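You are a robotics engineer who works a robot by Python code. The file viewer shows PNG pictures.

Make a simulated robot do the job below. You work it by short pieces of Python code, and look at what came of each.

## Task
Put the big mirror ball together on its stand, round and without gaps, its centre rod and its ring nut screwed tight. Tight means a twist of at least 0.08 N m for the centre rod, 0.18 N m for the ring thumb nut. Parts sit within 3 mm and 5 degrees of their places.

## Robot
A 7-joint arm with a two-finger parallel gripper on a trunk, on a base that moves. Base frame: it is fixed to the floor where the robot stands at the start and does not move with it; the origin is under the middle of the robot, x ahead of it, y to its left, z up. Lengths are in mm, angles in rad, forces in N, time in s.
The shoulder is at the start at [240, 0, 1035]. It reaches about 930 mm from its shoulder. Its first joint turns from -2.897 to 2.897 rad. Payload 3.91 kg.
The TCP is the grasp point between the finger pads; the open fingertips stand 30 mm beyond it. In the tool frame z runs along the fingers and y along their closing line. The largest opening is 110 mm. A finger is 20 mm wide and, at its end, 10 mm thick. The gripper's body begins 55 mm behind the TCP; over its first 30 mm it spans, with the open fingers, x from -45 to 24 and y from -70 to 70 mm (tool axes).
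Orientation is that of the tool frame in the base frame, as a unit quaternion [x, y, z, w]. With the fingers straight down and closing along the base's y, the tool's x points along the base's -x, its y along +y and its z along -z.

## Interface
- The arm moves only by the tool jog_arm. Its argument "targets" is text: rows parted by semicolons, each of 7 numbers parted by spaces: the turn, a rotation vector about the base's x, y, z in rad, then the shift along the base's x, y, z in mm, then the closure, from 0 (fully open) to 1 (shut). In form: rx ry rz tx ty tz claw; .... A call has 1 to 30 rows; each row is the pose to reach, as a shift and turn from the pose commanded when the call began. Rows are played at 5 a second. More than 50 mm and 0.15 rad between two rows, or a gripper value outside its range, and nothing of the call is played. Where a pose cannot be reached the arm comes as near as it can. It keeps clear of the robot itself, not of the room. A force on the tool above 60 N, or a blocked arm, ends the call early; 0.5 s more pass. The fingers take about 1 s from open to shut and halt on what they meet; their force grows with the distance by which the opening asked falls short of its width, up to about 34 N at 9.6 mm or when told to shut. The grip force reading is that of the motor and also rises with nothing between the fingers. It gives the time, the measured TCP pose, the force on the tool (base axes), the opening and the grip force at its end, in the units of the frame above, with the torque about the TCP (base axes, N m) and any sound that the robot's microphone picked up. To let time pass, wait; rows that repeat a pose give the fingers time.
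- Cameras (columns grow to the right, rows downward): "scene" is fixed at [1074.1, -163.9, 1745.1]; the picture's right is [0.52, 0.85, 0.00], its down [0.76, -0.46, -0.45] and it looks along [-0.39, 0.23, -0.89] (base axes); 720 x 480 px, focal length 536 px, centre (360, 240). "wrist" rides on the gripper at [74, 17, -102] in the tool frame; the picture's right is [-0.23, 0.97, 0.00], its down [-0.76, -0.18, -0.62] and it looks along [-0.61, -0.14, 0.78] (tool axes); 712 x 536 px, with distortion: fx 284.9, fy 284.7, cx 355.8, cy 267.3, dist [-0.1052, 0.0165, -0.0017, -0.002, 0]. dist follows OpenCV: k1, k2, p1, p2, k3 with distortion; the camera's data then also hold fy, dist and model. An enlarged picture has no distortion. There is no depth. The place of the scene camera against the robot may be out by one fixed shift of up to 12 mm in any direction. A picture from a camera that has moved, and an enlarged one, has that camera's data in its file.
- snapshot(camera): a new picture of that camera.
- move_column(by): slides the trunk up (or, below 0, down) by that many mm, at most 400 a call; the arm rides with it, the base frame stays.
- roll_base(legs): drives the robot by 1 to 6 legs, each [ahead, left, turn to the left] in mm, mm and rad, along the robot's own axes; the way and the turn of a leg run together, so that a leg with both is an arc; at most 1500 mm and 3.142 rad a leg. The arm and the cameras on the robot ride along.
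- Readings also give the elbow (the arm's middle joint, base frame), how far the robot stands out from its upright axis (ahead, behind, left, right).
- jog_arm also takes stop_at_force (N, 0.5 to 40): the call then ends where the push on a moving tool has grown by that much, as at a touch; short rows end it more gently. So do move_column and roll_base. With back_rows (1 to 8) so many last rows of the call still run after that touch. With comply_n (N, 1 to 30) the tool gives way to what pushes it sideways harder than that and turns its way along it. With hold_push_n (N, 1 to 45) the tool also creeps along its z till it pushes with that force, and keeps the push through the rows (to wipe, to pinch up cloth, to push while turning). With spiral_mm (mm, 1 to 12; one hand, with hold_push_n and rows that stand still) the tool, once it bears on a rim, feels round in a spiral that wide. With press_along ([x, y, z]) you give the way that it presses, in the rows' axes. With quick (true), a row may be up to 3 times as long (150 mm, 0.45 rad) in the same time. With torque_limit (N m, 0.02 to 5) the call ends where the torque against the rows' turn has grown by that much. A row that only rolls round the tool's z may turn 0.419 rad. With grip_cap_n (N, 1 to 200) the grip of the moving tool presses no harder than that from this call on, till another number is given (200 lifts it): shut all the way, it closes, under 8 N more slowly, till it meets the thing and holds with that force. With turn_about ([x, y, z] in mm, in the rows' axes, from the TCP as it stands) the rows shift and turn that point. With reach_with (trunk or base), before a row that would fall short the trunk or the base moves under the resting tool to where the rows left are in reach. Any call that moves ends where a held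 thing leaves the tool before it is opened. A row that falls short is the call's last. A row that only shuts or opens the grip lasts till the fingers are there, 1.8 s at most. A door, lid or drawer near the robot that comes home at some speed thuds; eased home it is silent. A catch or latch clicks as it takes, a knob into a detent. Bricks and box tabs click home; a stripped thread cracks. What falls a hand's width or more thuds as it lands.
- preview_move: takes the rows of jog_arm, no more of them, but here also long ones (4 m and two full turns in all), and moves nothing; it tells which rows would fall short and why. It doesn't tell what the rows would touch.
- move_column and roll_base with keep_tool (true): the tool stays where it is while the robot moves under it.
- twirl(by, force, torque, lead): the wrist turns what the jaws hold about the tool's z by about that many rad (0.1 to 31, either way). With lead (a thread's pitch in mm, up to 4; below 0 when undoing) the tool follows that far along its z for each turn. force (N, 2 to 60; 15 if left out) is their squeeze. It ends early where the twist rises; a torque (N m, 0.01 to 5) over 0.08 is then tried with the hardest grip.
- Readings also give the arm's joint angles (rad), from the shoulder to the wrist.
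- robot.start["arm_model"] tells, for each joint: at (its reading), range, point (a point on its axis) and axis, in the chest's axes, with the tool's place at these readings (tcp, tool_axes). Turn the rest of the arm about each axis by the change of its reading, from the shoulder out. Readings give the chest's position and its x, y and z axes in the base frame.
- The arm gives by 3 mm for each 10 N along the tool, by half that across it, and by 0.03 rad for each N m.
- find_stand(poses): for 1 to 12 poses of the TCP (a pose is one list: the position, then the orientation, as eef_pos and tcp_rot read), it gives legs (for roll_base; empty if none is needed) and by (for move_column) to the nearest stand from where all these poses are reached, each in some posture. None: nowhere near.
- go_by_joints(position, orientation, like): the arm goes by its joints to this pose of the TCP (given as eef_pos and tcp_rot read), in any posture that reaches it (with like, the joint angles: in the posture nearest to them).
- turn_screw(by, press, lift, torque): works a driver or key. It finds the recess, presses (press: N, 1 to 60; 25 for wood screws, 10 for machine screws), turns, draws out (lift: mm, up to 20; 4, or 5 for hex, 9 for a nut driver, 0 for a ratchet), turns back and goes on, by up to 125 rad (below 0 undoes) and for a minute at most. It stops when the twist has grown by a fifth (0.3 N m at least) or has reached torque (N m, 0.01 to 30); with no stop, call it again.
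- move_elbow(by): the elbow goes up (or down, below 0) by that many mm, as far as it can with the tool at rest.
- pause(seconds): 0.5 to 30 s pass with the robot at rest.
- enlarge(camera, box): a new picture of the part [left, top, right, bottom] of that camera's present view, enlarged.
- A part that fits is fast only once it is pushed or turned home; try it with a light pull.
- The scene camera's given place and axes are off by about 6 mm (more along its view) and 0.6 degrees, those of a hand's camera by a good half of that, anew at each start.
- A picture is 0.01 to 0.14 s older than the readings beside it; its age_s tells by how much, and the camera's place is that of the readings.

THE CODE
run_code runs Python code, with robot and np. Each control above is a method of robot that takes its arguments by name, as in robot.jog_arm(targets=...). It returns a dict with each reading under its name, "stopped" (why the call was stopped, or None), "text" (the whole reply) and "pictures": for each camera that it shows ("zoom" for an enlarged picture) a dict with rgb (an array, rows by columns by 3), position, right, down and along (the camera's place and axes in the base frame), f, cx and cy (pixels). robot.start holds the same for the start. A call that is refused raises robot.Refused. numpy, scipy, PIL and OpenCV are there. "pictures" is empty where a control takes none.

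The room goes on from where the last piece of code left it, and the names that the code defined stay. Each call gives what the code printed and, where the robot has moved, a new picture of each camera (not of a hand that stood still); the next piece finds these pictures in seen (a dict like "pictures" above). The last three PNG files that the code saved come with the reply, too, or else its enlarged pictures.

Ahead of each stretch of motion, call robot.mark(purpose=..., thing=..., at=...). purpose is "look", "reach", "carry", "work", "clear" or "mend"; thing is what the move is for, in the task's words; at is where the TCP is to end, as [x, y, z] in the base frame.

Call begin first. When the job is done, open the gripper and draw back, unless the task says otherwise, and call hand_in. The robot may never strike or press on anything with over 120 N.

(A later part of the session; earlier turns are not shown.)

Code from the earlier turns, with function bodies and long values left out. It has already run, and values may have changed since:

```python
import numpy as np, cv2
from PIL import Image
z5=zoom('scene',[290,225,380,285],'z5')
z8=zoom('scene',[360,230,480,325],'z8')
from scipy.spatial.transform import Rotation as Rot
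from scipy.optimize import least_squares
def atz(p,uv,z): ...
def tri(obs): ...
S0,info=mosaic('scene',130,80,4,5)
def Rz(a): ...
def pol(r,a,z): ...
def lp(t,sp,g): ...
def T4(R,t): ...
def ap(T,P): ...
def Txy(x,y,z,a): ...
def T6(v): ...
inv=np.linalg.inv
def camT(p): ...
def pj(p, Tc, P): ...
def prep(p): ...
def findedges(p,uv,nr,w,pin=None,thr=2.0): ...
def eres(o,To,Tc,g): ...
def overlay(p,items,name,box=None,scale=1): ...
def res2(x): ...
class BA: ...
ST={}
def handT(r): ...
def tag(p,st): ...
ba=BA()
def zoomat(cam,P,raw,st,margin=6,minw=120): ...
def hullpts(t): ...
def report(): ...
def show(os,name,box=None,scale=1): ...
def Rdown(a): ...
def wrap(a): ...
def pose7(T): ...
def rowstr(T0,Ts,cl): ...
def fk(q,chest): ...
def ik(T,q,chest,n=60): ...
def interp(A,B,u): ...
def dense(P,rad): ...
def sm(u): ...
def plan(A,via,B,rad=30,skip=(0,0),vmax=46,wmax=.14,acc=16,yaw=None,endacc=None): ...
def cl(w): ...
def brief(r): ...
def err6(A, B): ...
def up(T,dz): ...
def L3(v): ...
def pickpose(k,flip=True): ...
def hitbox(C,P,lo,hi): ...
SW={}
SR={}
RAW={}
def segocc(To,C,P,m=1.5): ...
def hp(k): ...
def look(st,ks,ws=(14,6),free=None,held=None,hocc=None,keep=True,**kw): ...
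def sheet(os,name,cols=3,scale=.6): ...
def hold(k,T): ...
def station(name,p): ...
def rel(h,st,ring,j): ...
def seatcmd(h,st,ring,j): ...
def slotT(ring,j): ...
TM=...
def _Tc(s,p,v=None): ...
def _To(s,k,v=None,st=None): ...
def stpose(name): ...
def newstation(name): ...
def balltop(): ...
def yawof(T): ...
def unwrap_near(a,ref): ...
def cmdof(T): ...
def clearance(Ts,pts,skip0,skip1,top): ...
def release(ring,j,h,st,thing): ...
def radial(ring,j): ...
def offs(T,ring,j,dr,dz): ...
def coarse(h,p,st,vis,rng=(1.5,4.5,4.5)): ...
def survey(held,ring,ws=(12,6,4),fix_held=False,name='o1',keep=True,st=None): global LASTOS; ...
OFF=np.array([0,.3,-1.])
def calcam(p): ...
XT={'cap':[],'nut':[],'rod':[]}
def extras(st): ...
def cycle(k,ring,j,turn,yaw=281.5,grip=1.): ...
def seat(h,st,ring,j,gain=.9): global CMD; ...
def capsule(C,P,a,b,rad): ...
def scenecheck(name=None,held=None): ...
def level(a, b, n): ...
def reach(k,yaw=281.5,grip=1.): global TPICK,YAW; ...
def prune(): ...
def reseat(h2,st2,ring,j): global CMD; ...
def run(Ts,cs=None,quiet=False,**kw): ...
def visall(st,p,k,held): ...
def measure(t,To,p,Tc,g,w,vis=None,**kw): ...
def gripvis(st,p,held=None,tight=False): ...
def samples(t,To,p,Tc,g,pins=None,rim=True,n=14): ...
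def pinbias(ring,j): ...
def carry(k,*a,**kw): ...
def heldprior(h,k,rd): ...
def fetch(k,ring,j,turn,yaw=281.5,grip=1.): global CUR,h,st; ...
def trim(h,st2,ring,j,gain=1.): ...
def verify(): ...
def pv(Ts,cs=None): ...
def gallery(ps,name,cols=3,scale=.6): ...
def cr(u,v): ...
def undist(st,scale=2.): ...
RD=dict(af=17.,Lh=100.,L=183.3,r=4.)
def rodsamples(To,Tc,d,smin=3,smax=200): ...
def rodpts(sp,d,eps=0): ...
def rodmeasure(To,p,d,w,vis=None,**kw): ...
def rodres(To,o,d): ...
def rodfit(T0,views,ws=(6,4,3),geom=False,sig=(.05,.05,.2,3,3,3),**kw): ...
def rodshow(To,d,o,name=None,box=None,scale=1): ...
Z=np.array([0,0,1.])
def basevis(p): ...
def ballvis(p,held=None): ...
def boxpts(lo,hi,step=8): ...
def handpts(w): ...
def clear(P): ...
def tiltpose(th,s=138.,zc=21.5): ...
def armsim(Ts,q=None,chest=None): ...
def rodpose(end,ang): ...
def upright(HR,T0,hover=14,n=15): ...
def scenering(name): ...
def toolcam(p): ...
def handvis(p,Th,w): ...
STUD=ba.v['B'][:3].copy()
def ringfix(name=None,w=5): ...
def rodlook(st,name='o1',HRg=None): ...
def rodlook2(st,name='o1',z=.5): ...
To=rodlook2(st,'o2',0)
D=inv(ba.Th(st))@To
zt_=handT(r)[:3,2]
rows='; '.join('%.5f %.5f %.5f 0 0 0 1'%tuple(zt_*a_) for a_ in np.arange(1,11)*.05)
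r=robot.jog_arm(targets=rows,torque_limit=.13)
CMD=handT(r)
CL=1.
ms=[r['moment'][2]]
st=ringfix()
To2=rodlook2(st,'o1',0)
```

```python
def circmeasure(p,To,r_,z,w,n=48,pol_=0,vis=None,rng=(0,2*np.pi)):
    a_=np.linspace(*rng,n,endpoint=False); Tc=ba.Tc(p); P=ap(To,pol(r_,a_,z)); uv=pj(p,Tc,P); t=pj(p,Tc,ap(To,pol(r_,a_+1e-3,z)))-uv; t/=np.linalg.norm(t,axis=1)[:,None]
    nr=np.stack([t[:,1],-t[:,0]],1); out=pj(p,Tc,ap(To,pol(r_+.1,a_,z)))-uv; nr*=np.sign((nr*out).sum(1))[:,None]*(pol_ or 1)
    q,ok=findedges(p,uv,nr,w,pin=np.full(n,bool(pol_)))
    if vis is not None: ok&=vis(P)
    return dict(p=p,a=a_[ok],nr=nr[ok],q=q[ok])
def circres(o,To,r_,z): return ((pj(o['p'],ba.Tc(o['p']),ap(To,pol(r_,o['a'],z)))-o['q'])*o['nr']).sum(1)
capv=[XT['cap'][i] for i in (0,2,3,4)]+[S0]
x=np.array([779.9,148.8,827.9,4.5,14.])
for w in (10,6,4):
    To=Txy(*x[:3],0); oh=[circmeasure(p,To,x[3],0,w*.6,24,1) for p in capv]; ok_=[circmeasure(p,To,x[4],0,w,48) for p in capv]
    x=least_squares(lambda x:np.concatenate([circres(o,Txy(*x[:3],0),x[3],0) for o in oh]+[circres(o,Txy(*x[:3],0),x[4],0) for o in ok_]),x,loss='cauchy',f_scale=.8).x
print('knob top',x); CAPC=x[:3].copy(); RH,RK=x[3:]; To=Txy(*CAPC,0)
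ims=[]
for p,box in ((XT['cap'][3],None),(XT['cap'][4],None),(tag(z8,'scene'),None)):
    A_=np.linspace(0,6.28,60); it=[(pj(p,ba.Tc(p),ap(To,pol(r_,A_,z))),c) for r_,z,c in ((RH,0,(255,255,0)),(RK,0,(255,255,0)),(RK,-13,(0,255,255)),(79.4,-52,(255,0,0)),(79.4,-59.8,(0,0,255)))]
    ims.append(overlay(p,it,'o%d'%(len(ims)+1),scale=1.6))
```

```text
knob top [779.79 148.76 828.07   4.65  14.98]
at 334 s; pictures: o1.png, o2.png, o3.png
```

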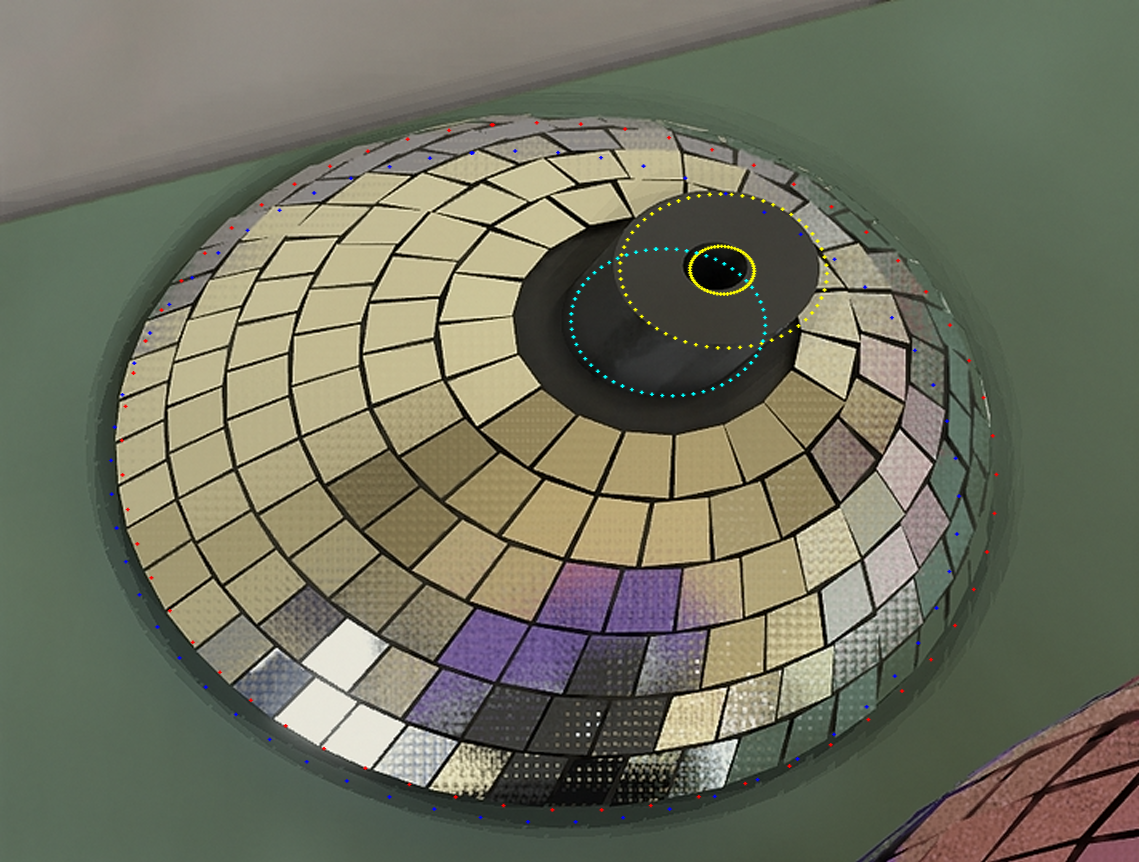

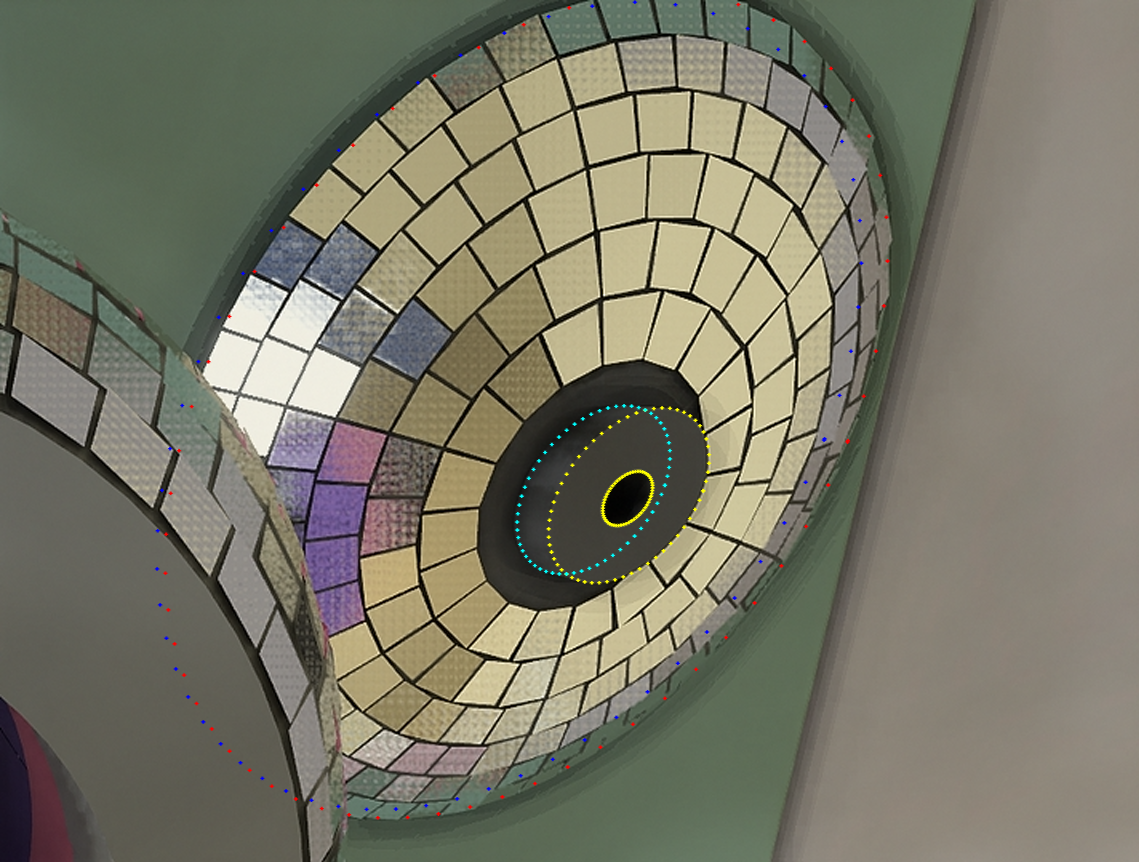

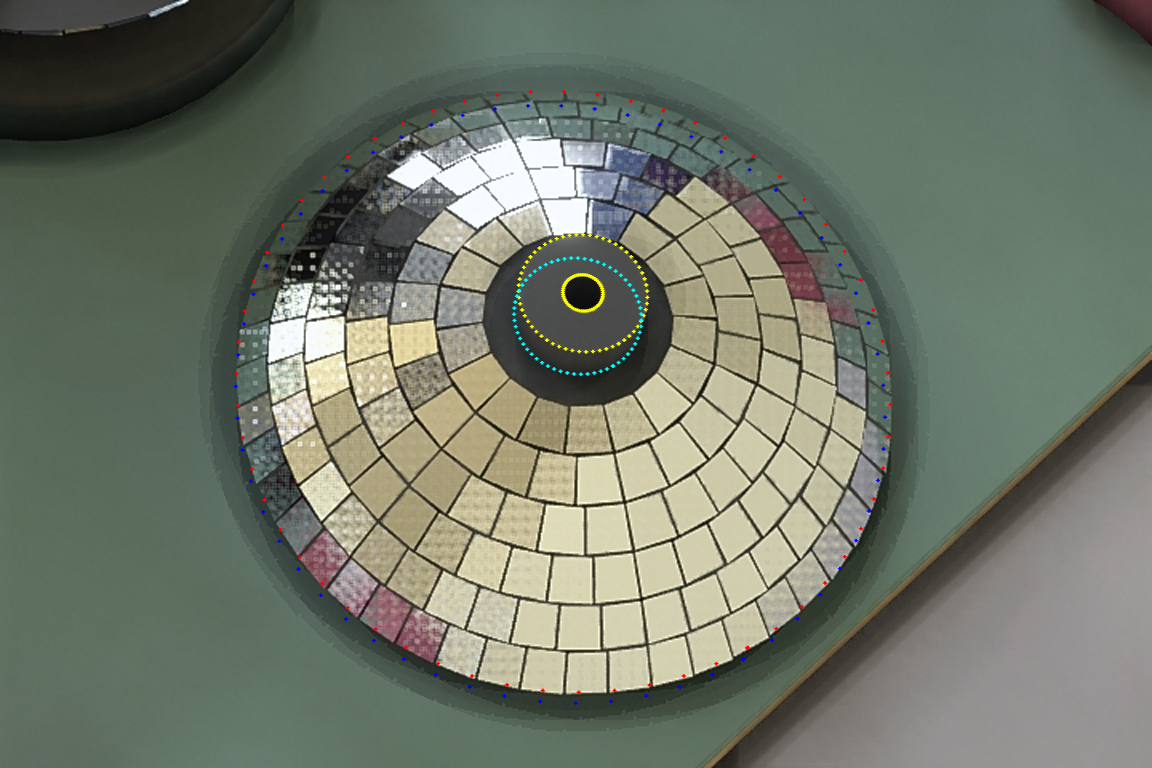

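```python
YAW=unwrap_near(yawof(CMD),np.radians(190)); CMD[:3,:3]=CMD[:3,:3]
yw=np.radians(250); TC=T4(Rdown(yw),CAPC+Z*18.); H=cmdof(up(TC,22))
a=CMD[:3,3].copy(); a[2]=1082; b=H[:3,3].copy(); b[2]=1040
Ts=plan(CMD,[a,b],H,rad=[(20,45),(70,90)],skip=(70,40),yaw=yw-YAW,endacc=9)
rodp=np.array([STUD+Z*z for z in np.arange(120,184,4)])
def rodclear(T,w):
    P=ap(T,handpts(w)); return np.min(np.linalg.norm(P[:,None]-rodp[None],axis=2))-4
print(len(Ts),[round(rodclear(T,26)) for T in Ts],np.min([clear(ap(T,handpts(50))) for T in Ts[4:]],0),min(o[3] for o in armsim(Ts)))
if pv(Ts):
    robot.mark(purpose='clear',thing='centre rod',at=L3(CMD[:3,3]))
    run([CMD.copy()],cl(26),quiet=True)
    robot.mark(purpose='reach',thing='top cap of the mirror ball',at=L3(TC[:3,3]))
    r=run(Ts,list(np.interp(np.arange(len(Ts)),[1,len(Ts)-5],[CL,cl(48)]))); YAW=yw
    newstation('c1'); pc_=tag(robot.enlarge(camera='wrist',box=[295,130,425,270])['pictures']['zoom'],'c1')
    def capfit(p,T0,vis,ws=(25,12,6,4),sig=(.002,.002,1e-4,3,3,1.5)):
        x=np.zeros(6)
        for w in ws:
            To=T0@T6(x); oh=circmeasure(p,To,RH,0,w*.6,32,1,vis); ok_=circmeasure(p,To,RK,0,w,72,0,vis)
            x=least_squares(lambda x:np.r_[circres(oh,T0@T6(x),RH,0),circres(ok_,T0@T6(x),RK,0),x/np.array(sig)*.5],x,loss='cauchy',f_scale=.8,x_scale=[.01]*3+[1]*3).x
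        To=T0@T6(x); print(' cap fit',len(oh['q']),len(ok_['q']),np.median(abs(np.r_[circres(oh,To,RH,0),circres(ok_,To,RK,0)])),np.degrees(x[:3]),x[3:])
        overlay(p,[(oh['q'],(255,0,0)),(ok_['q'],(255,0,0))]+[(pj(p,ba.Tc(p),ap(To,pol(r_,np.linspace(0,6.28,50),0))),(255,255,0)) for r_ in (RH,RK)],'o1',scale=1.5); return To
    Tk=capfit(pc_,Txy(*CAPC,0),handvis(pc_,ST['c1'],48)); print('knob in tool',ap(inv(ST['c1']),Tk[:3,3]),'hand-cmd',err6(ST['c1'],CMD))
```

```text
13 [9, 9, 14, 23, 57, 96, 114, 123, 123, 125, 125, 125, 125] [38.81 11.07 70.97] 116.15342565042624
 preview: every row is in reach
t 337.7 pos [780.7, 148.6, 868.5] F [0.2, -0.1, -0.1] M [0.02, 0.0, 0.0] w 48.1 g 0.1 elb [449.9, 287.1, 1104.9] q [-1.04  1.75  1.68  1.55  1.39  1.47 -0.14] | stop: None 
 cap fit 32 72 0.14400861591328046 [-0.02 -0.04 -0.  ] [-0.45  1.55  0.18]
knob in tool [-1.75 -1.02 40.35] hand-cmd [ 1.07  0.38 -0.47 -0.14  0.32 -0.43]
at 338 s; pictures: scene, wrist, o1.png
```

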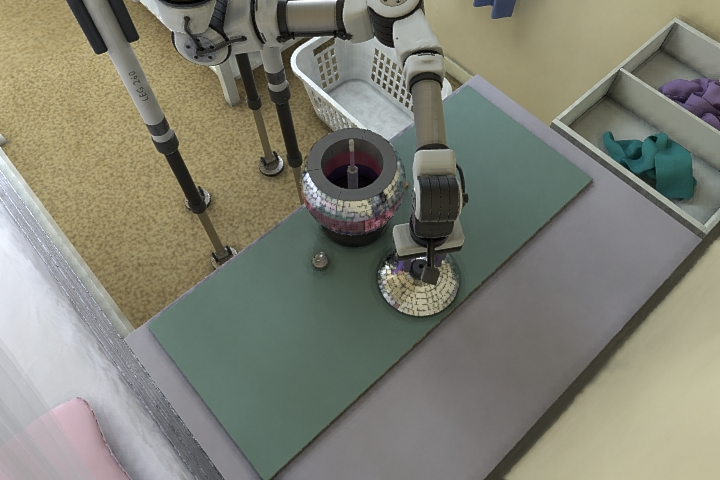

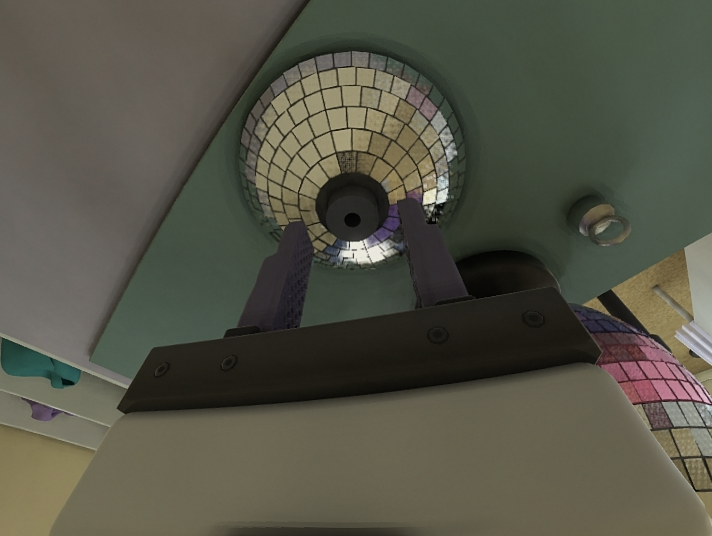

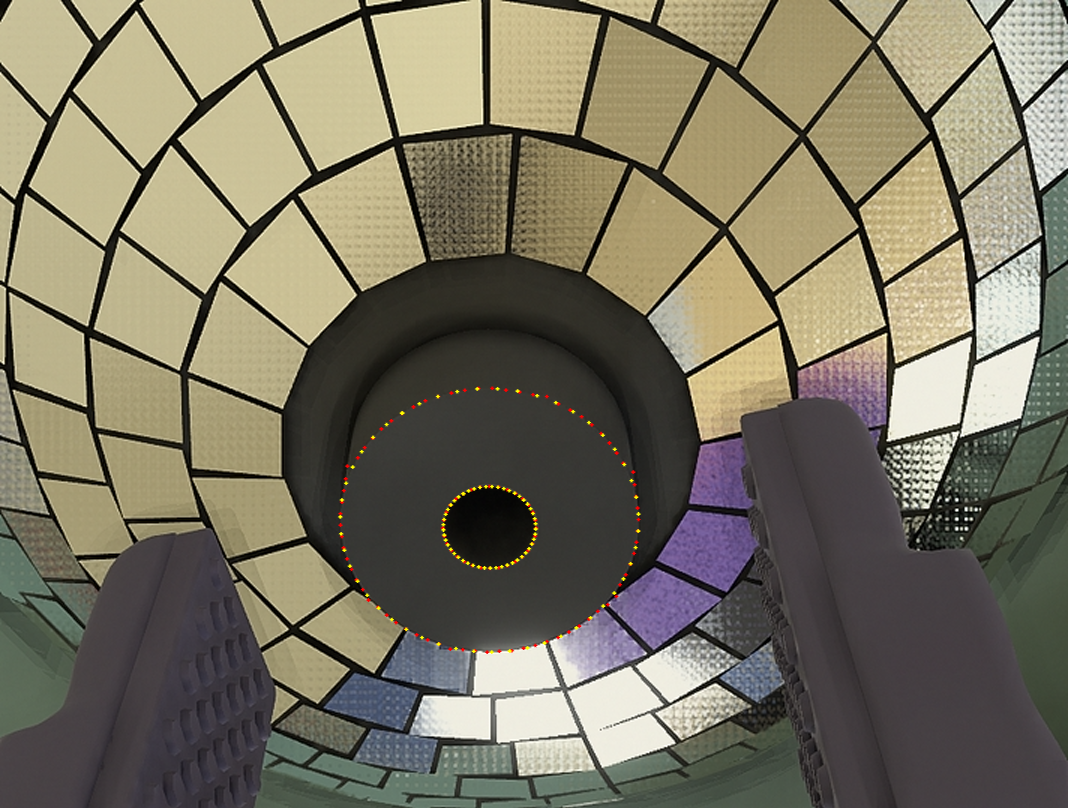

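```python
for hk in (12,13,14,15,16):
    uv=pj(pc_,ba.Tc(pc_),ap(Tk,pol(RK,np.linspace(0,6.28,200),-hk)))*1.5; print(hk,uv[np.argmin(uv[:,1])],end=' ')
XT['nut'].append(tag(robot.enlarge(camera='wrist',box=[555,175,645,260])['pictures']['zoom'],'c1'))
ps=tag(robot.enlarge(camera='scene',box=[300,120,410,200])['pictures']['zoom'],'scene')
To3,d,os=rodfit(To2,[(ps,lambda P:P[:,2]>925)],ws=(4,3),sig=(.003,.003,.1,.3,.3,.3)); print('\nrod tip by scene',ap(To3,[0,0,183])-STUD)
im=rodshow(To3,d,os[0],None,scale=1.5)
overlay(ps,[(pj(ps,ba.Tc(ps),ap(To3,pol(3,np.linspace(0,6.28,12),183))),(255,0,0))],'o2',(280,60,440,400),2.5)
want=T4(Rdown(yw),Tk[:3,3]+Z*18.5); Tg=want@inv(ST['c1'])@CMD
A=CMD.copy(); Ts=[interp(A,Tg,u) for u in (.25,.55,.8,.95,1)]
for T in Ts: T[:2,3]=Tg[:2,3]
r=run(Ts,stop_at_force=5)
if not r['stopped']:
    r=run([Tg],1.); newstation('c2')
    pc_=tag(robot.enlarge(camera='wrist',box=[295,150,425,290])['pictures']['zoom'],'c2')
    Tk2=capfit(pc_,Tk,handvis(pc_,ST['c2'],30),ws=(25,12,6,4)); HC=inv(ST['c2'])@Tk2; print('knob in tool',HC[:3,3],HC[:3,2]*100)
```

```text
12 [491.56 337.05] 13 [491.6  333.02] 14 [491.64 329.03] 15 [491.67 325.07] 16 [491.71 321.16]  rod fit [(42, 0.11)] [0.02 0.01 0.23] [-0.05 -0.05 -0.03  0.   -0.   -0.  ]

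rod tip by scene [  0.04  -0.13 183.45]
t 339.1 pos [777.2, 148.4, 846.7] F [-0.2, 0.3, 0.2] M [-0.03, 0.0, -0.03] w 48.1 g 0.0 elb [448.5, 292.2, 1095.9] q [-1.05  1.72  1.71  1.58  1.42  1.43 -0.16] | stop: None 
t 340.3 pos [778.9, 148.0, 846.5] F [0.4, -0.1, 0.6] M [0.02, 0.0, 0.01] w 29.0 g 34.2 elb [446.6, 290.5, 1095.8] q [-1.05  1.72  1.71  1.58  1.42  1.43 -0.16] | stop: None 
 cap fit 32 67 0.20492364187145118 [-0.02  0.01 -0.  ] [ 0.16 -1.9  -0.81]
knob in tool [ 0.77 -0.14 18.63] [   0.51   -0.37 -100.  ]
at 340 s; pictures: scene, wrist, o2.png, o1.png
```

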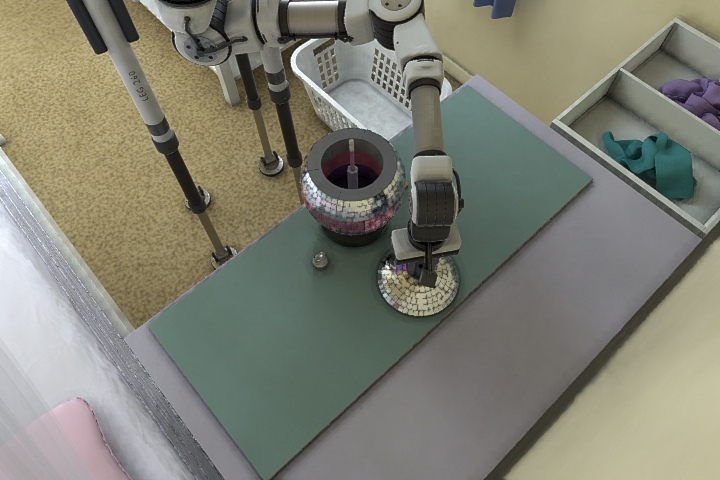

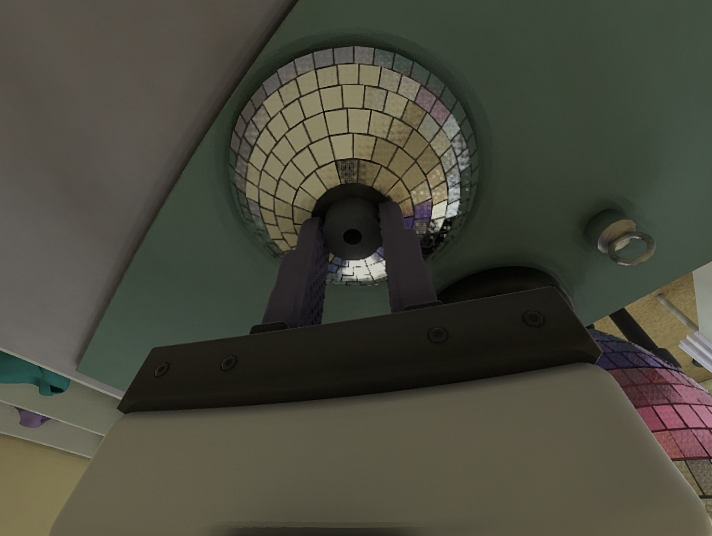

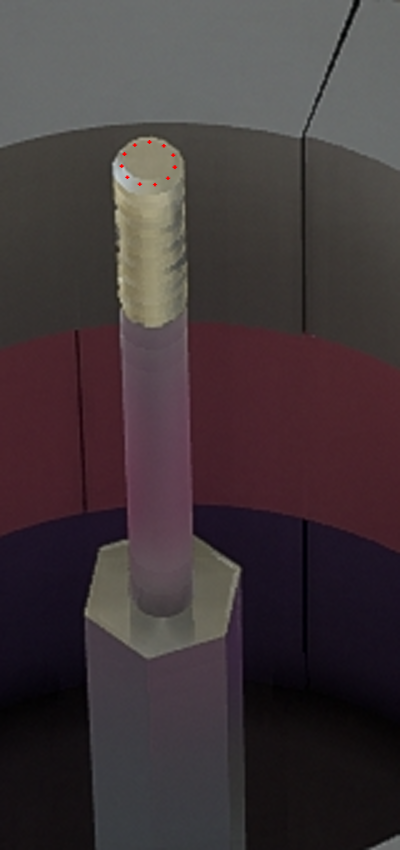

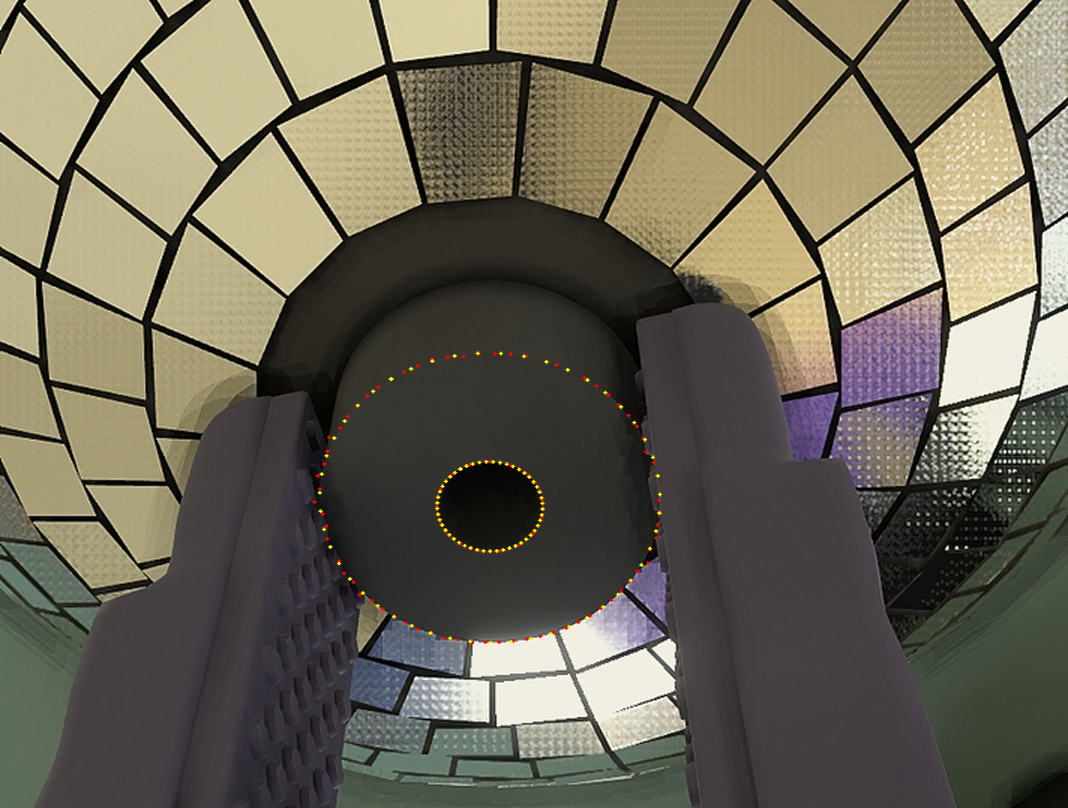

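```python
DEV=ST['c2']@inv(CMD)   # actual against commanded
RotFix=Rot.from_matrix(ST['c2'][:3,:3]@CMD[:3,:3].T).as_rotvec(); print(np.degrees(RotFix))
tip=STUD+Z*183.5
Hh=CMD.copy(); Hh[:3,3]=tip+Z*(60+6)-(Tk2[:3,3]-ST['c2'][:3,3])-OFF
out=(CMD[:3,3]-STUD)*[1,1,0]; out/=np.linalg.norm(out)
a=CMD[:3,3]+out*18; a[2]=990; a2=CMD[:3,3]-out*25; a2[2]=1128; b=Hh[:3,3].copy(); b[2]=1128
Ts=plan(CMD,[a,a2,b],Hh,rad=[(60,60),(60,60),(45,10)],endacc=8,acc=13)
capp=np.vstack([pol(80.5,np.linspace(0,6.28,48),-54),pol(55,np.linspace(0,6.28,36),-60),pol(28,np.linspace(0,6.28,20),-60),[[0,0,-60]]])
w=[]
for A_,B_ in zip([CMD]+Ts[:-1],Ts):
    P=ap(interp(A_,B_,.5)@HC,capp); dr=np.linalg.norm(P[:,:2]-STUD[:2],axis=1)
    w.append((round(clear(P)[0]),round(np.maximum(dr-4,P[:,2]-tip[2]).min())))
print(len(Ts),w)
if min(x_[0] for x_ in w)>12 and min(x_[1] for x_ in w)>4 and pv(Ts):
    robot.mark(purpose='carry',thing='top cap of the mirror ball',at=L3(np.r_[STUD[:2],963+54+18.6]))
    r=run(Ts); newstation('c3')
    pc_=tag(robot.enlarge(camera='wrist',box=[295,150,425,290])['pictures']['zoom'],'c3')
    Tk3=capfit(pc_,ST['c3']@HC,handvis(pc_,ST['c3'],30),ws=(10,6,4),sig=(.01,.01,1e-4,1,1,1)); print('knob in tool',(inv(ST['c3'])@Tk3)[:3,3]); print('cap bottom - tip',ap(Tk3,[0,0,-60])-tip,'axis',Tk3[:3,2]*100)
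    print('reading vs camera',err6(SR['c3'][0],camT(RAW['c3'])@inv(TM)),'hand-cmd',err6(ST['c3'],CMD))
    ps=tag(robot.enlarge(camera='scene',box=[280,70,425,200])['pictures']['zoom'],'scene')
    overlay(ps,[(pj(ps,ba.Tc(ps),ap(Tk3,pol(80,np.linspace(0,6.28,90),-54))),(255,0,0))],'o2',scale=1.6)
```

```text
[-0.08 -0.05 -0.26]
15 [(65, 105), (57, 107), (43, 110), (28, 114), (20, 117), (21, 113), (30, 104), (52, 88), (74, 58), (85, 28), (86, 23), (86, 23), (84, 21), (79, 16), (72, 9)]
 preview: every row is in reach
t 343.6 pos [591.8, 110.4, 1109.9] F [-0.4, 0.3, -1.2] M [-0.01, 0.01, -0.03] w 29.0 g 34.3 elb [320.2, 316.4, 1204.8] q [-1.43  1.98  1.06  1.96  0.98  1.84 -0.38] | stop: None 
 cap fit 32 69 0.16587108879111415 [0.01 0.03 0.  ] [-0.01  0.01 -0.03]
knob in tool [ 0.75 -0.15 18.67]
cap bottom - tip [-1.81  0.96  5.46] axis [  0.59  -0.18 100.  ]
reading vs camera [ 0.1  -1.85 -1.53  0.07  0.01 -0.11] hand-cmd [-1.34  1.1  -1.5   0.05  0.28 -0.3 ]
at 344 s; pictures: scene, wrist, o1.png, o2.png
```

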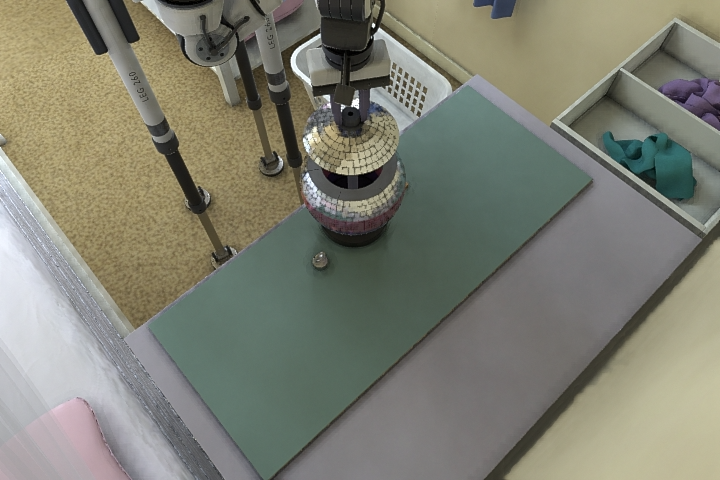

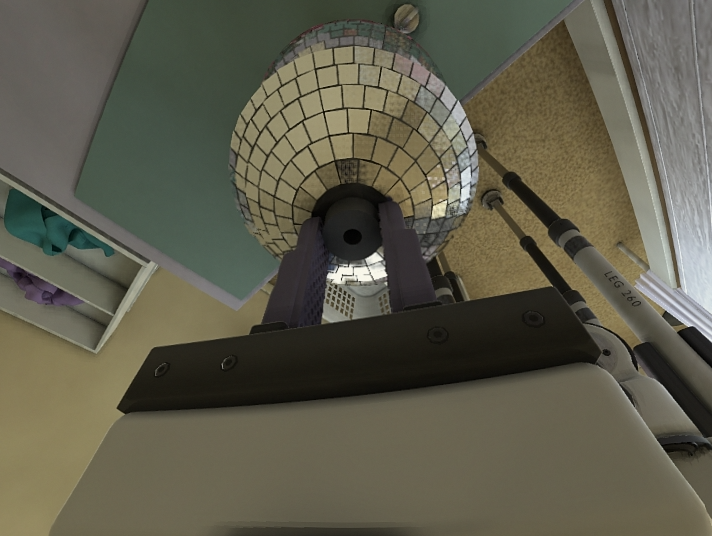

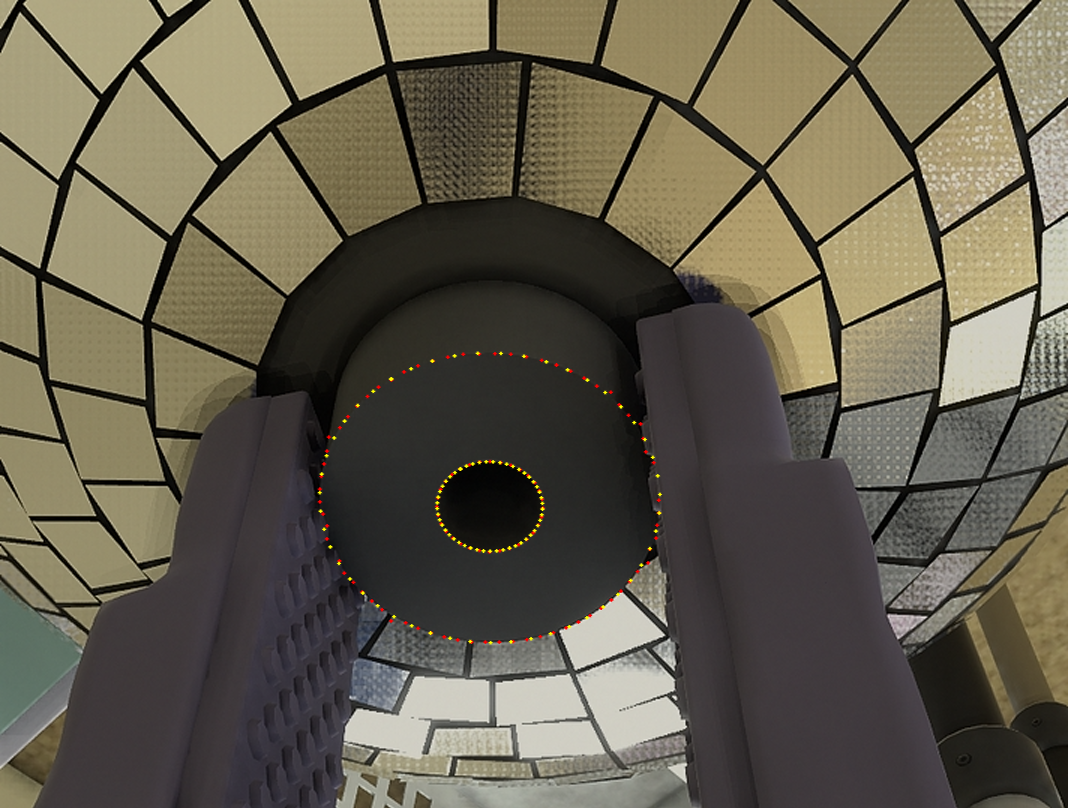

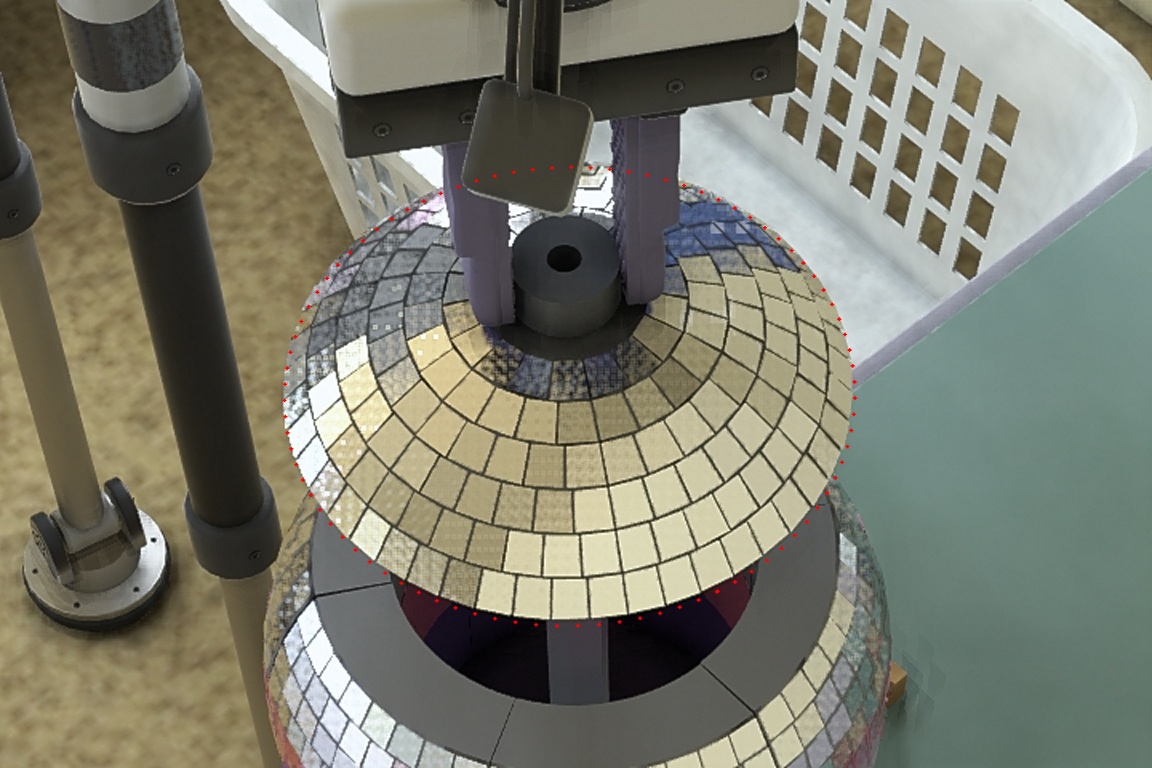

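```python
ps=tag(robot.enlarge(camera='scene',box=[295,80,415,160])['pictures']['zoom'],'scene')
Tk4=capfit(ps,Tk3,handvis(ps,ST['c3'],31),ws=(10,6,4),sig=(.001,.001,1e-4,.6,.6,.6))
bot=ap(Tk4,[0,0,-60]); print('cap bottom - tip',bot-tip)
# command with the cap level and its underside at the tip
want=T4(Rz(np.arctan2(Tk4[1,0],Tk4[0,0])),tip+Z*60); Tz=want@inv(Tk4)@CMD; Tz[:2,3]-=.2*(tip-bot)[:2]
drop=(tip[2]+60)-(963+54)
Ts=[up(Tz,z) for z in (4,1.5,-1,-4,-8,-13,-18)]
r=run(Ts,stop_at_force=5)
if r['stopped']: CMD=up(Tz,r['eef_pos'][2]+1.2-Tz[2,3])
print('below first touch by',tip[2]+60+18.67-r['eef_pos'][2],'of',drop)
```

```text
cap fit 32 63 0.15733938412183693 [-0.01 -0.03 -0.  ] [-0.64 -0.08 -0.14]
cap bottom - tip [-2.43  0.87  5.32]
t 345.5 pos [594.0, 108.4, 1089.8] F [-1.9, 2.6, 0.2] M [0.19, 0.07, 0.03] w 29.0 g 33.6 elb [319.7, 319.4, 1193.9] q [-1.43  1.96  1.09  2.01  1.01  1.8  -0.39] | stop: None 
below first touch by 15.413317282359685 of 69.54331728235957
at 346 s; pictures: scene, wrist, o1.png
```

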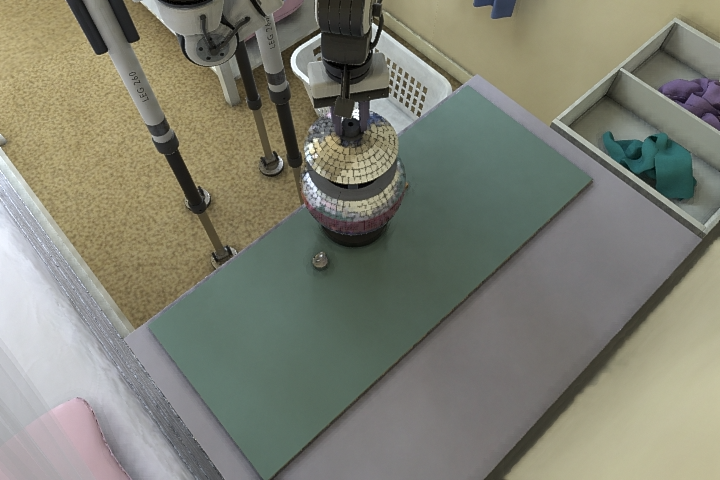

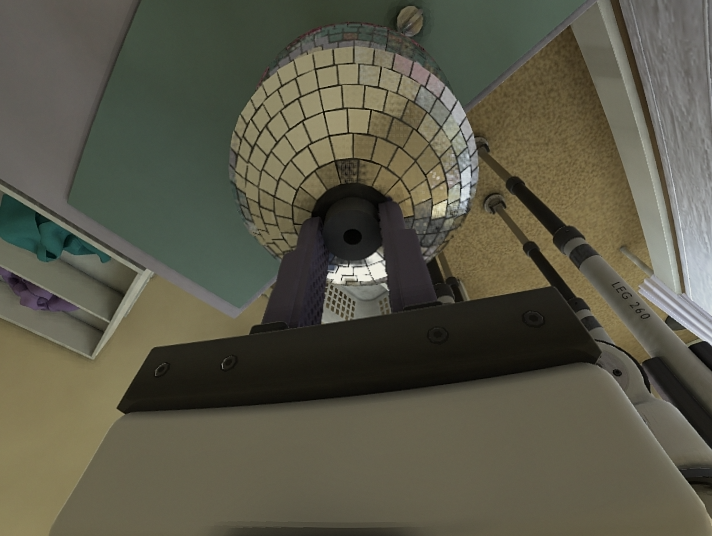

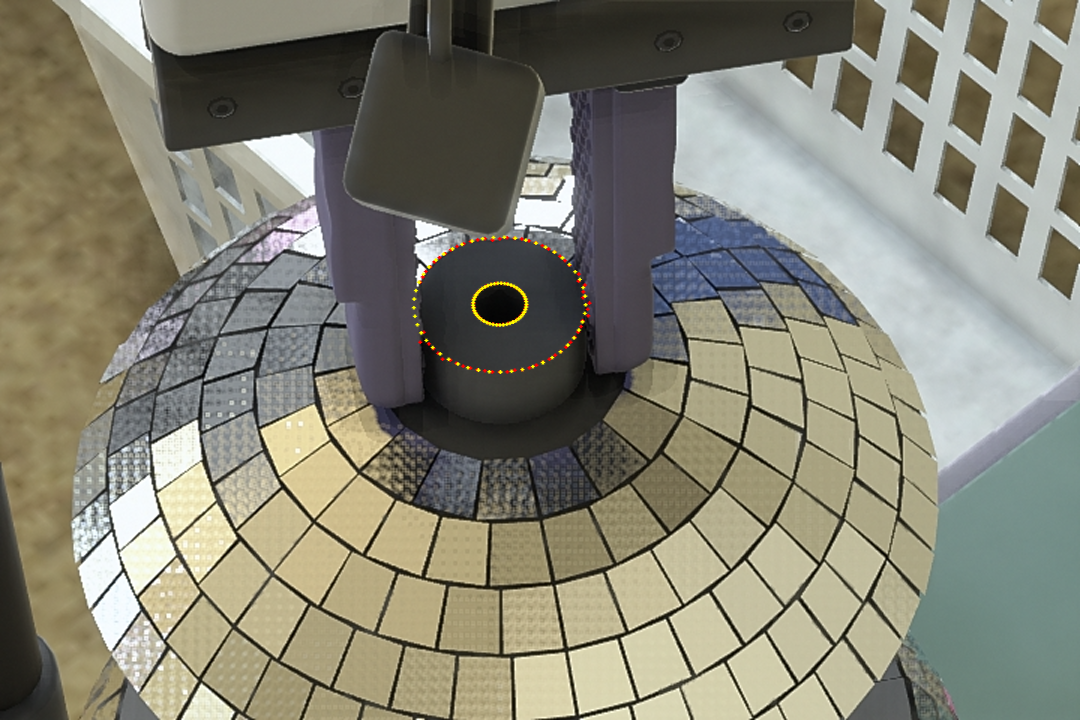

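```python
Tz[:2,3]+=[-.7,1.0]
zs=[-22,-27,-32,-37,-42,-47,-52,-57,-61,-64,-67,-69.5,-72,-74.5]
r=run([up(Tz,z) for z in zs],stop_at_force=8)
if r['stopped']: CMD=up(Tz,r['eef_pos'][2]+.5-Tz[2,3])
newstation('c4'); print('knob top z',ap(ST['c4'],HC[:3,3]))
ps=tag(robot.enlarge(camera='scene',box=[290,110,420,215])['pictures']['zoom'],'scene'); Image.fromarray(cv2.resize(ps['rgb'],None,fx=1.5,fy=1.5,interpolation=cv2.INTER_CUBIC)).save('o2.png')
pw=tag(robot.enlarge(camera='wrist',box=[240,0,480,180])['pictures']['zoom'],'c4'); Image.fromarray(pw['rgb']).save('o3.png')
Tk5=capfit(ps,ST['c4']@HC,handvis(ps,ST['c4'],31),ws=(10,6,4),sig=(.001,.001,1e-4,.6,.6,.6)); print(Tk5[:3,3]-STUD)
```

```text
t 348.6 pos [594.0, 108.9, 1033.2] F [0.0, -0.6, 0.0] M [0.03, 0.04, -0.03] w 29.0 g 34.3 elb [312.6, 333.6, 1167.3] q [-1.45  1.89  1.18  2.1   1.1   1.72 -0.41] | stop: None 
knob top z [ 594.76  109.6  1014.7 ]
 cap fit 19 59 0.4447475087105788 [-0.01 -0.02 -0.  ] [-0.34  0.65  0.13]
[  0.44  -0.17 171.79]
at 349 s; pictures: scene, wrist, o2.png, o3.png, o1.png
```

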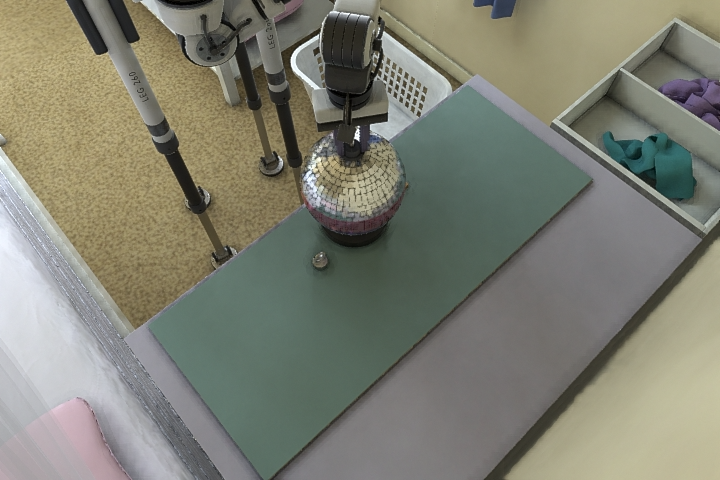

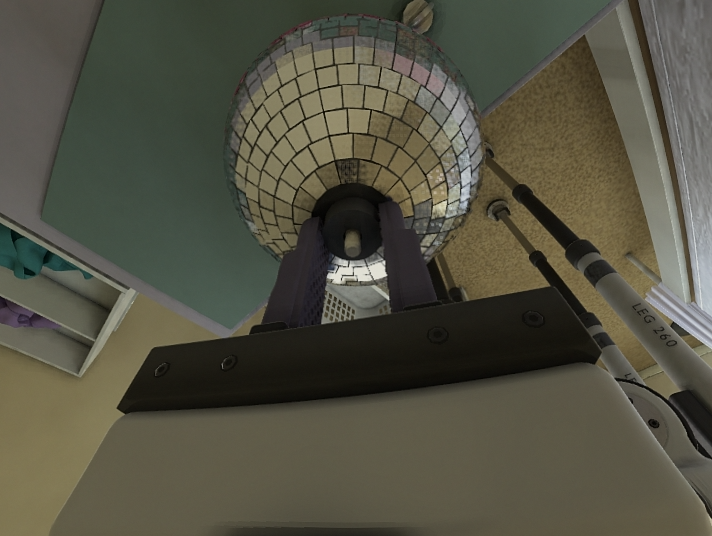

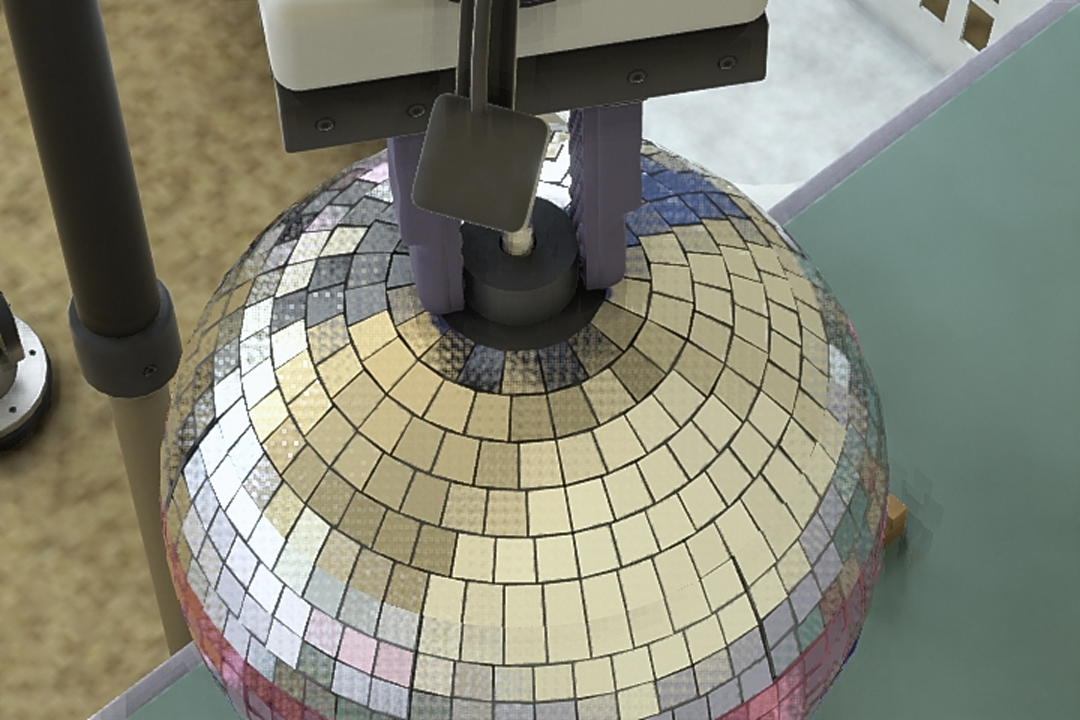

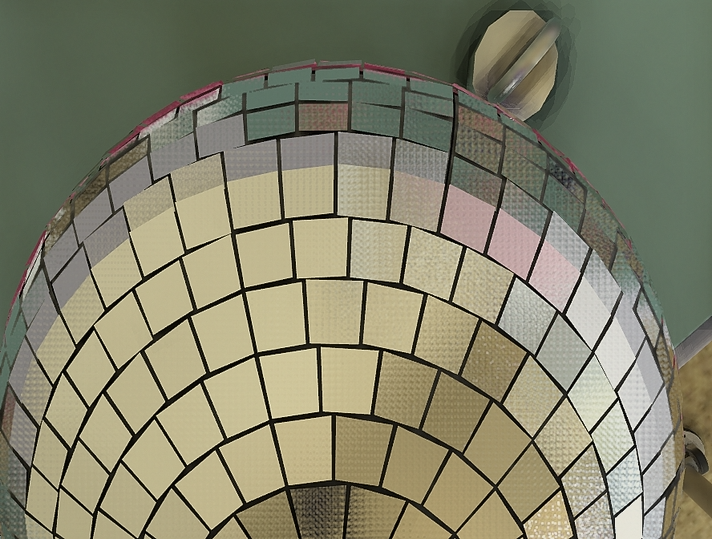

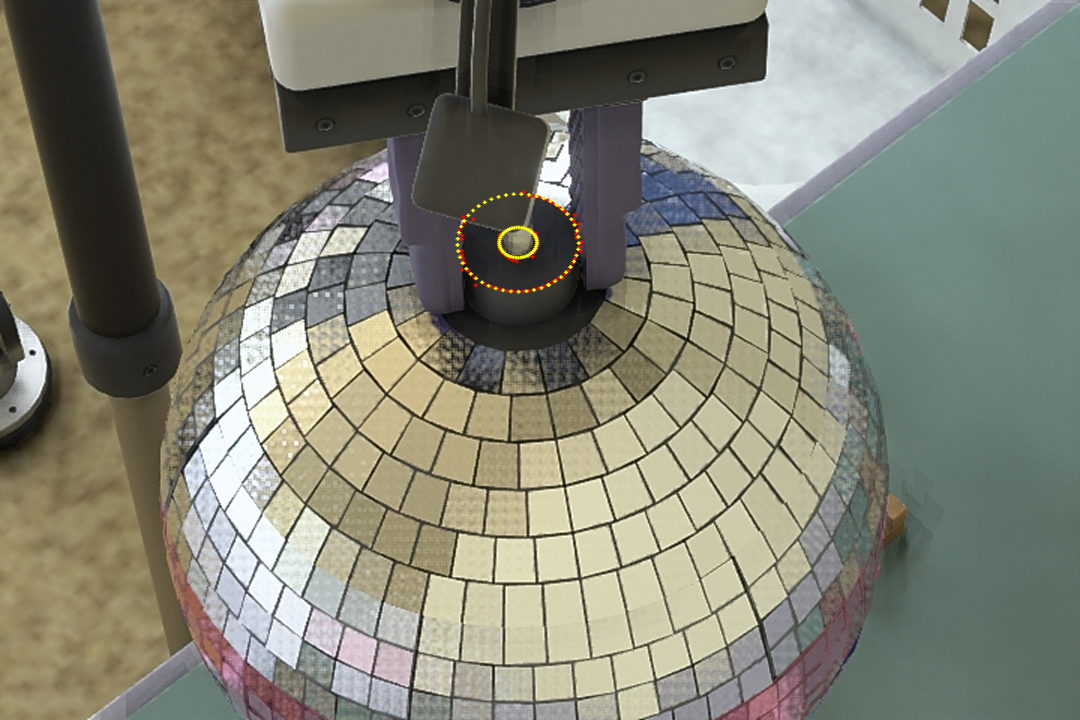

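```python
def polypts(R_n,ph,sp,z,eps=0):
    i,u=sp.T; a0=ph+i*np.pi/6; return pol(R_n,a0,z)*(1-u-eps)[:,None]+pol(R_n,a0+np.pi/6,z)*(u+eps)[:,None]
SPN=np.array([[i,u] for i in range(12) for u in (.2,.4,.6,.8)])
def polymeasure(p,To,R_n,z,w,vis=None):
    Tc=ba.Tc(p); P=ap(To,polypts(R_n,0,SPN,z)); uv=pj(p,Tc,P); t=pj(p,Tc,ap(To,polypts(R_n,0,SPN,z,1e-3)))-uv; t/=np.linalg.norm(t,axis=1)[:,None]
    nr=np.stack([t[:,1],-t[:,0]],1); q,ok=findedges(p,uv,nr,w,thr=3.)
    if vis is not None: ok&=vis(P)
    return dict(p=p,sp=SPN[ok],nr=nr[ok],q=q[ok])
def polyres(o,To,R_n,z): return ((pj(o['p'],ba.Tc(o['p']),ap(To,polypts(R_n,0,o['sp'],z)))-o['q'])*o['nr']).sum(1)
nv=XT['nut']; c20,c23,c33=[calcam(nv[i]) for i in (1,3,4)]; tag(z5,'scene')
c0=tri([(c20,((642-427)/.6,140/.6)),(c23,(196/.6,(483-323)/.6)),(c33,((645-427)/.6,(498-323)/.6)),(calcam(z5),(241,286)),(calcam(nv[0]),(197/.6,163/.6))]); print(c0)
vs=[nv[i] for i in (0,1,2,3,4)]+[S0]; best=None
for ph in np.radians([0,10,20]):
    x=np.r_[c0[0],ph,16.]
    for w in (12,8,5):
        os=[polymeasure(p,Txy(*x[:4]),x[4],0,w*(.4 if p is S0 else 1)) for p in vs]
        s=least_squares(lambda x:np.concatenate([polyres(o,Txy(*x[:4]),x[4],0) for o in os]),x,loss='cauchy',f_scale=1.,x_scale=[1,1,1,.05,1]); x=s.x
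    if best is None or s.cost<best[0]: best=(s.cost,x,os)
_,x,os=best; print('nut top',x[:3],np.degrees(x[3]),'R',x[4],'height',x[2]-768.1); NUT=Txy(*x[:4]); RN_=x[4]; HNUT=x[2]-768.1
ims=[cv2.resize(overlay(p,[(pj(p,ba.Tc(p),ap(NUT,polypts(RN_,0,SPN,z))),c) for z,c in ((0,(255,0,0)),(-HNUT,(0,255,255)))],None),(570,432)) for p in (nv[0],nv[2],nv[3],nv[5])]
Image.fromarray(np.vstack([np.hstack(ims[:2]),np.hstack(ims[2:])])).save('o1.png')
print('ring ends',atz(c23,(128/.6,(517-323)/.6),x[2]+12),atz(c23,(287/.6,(478-323)/.6),x[2]+12))
```

```text
(array([653.09,  -2.19, 783.74]), [0.6616974457082729, 0.203171909771117, 0.9703909924365536, 0.36445244210890443, 0.5241339205781907])
nut top [652.72  -1.98 783.86] 11.911999752263103 R 15.053851477655542 height 15.764326947973018
ring ends [649.53  11.47 795.86] [654.85 -17.47 795.86]
at 349 s; pictures: o1.png
```

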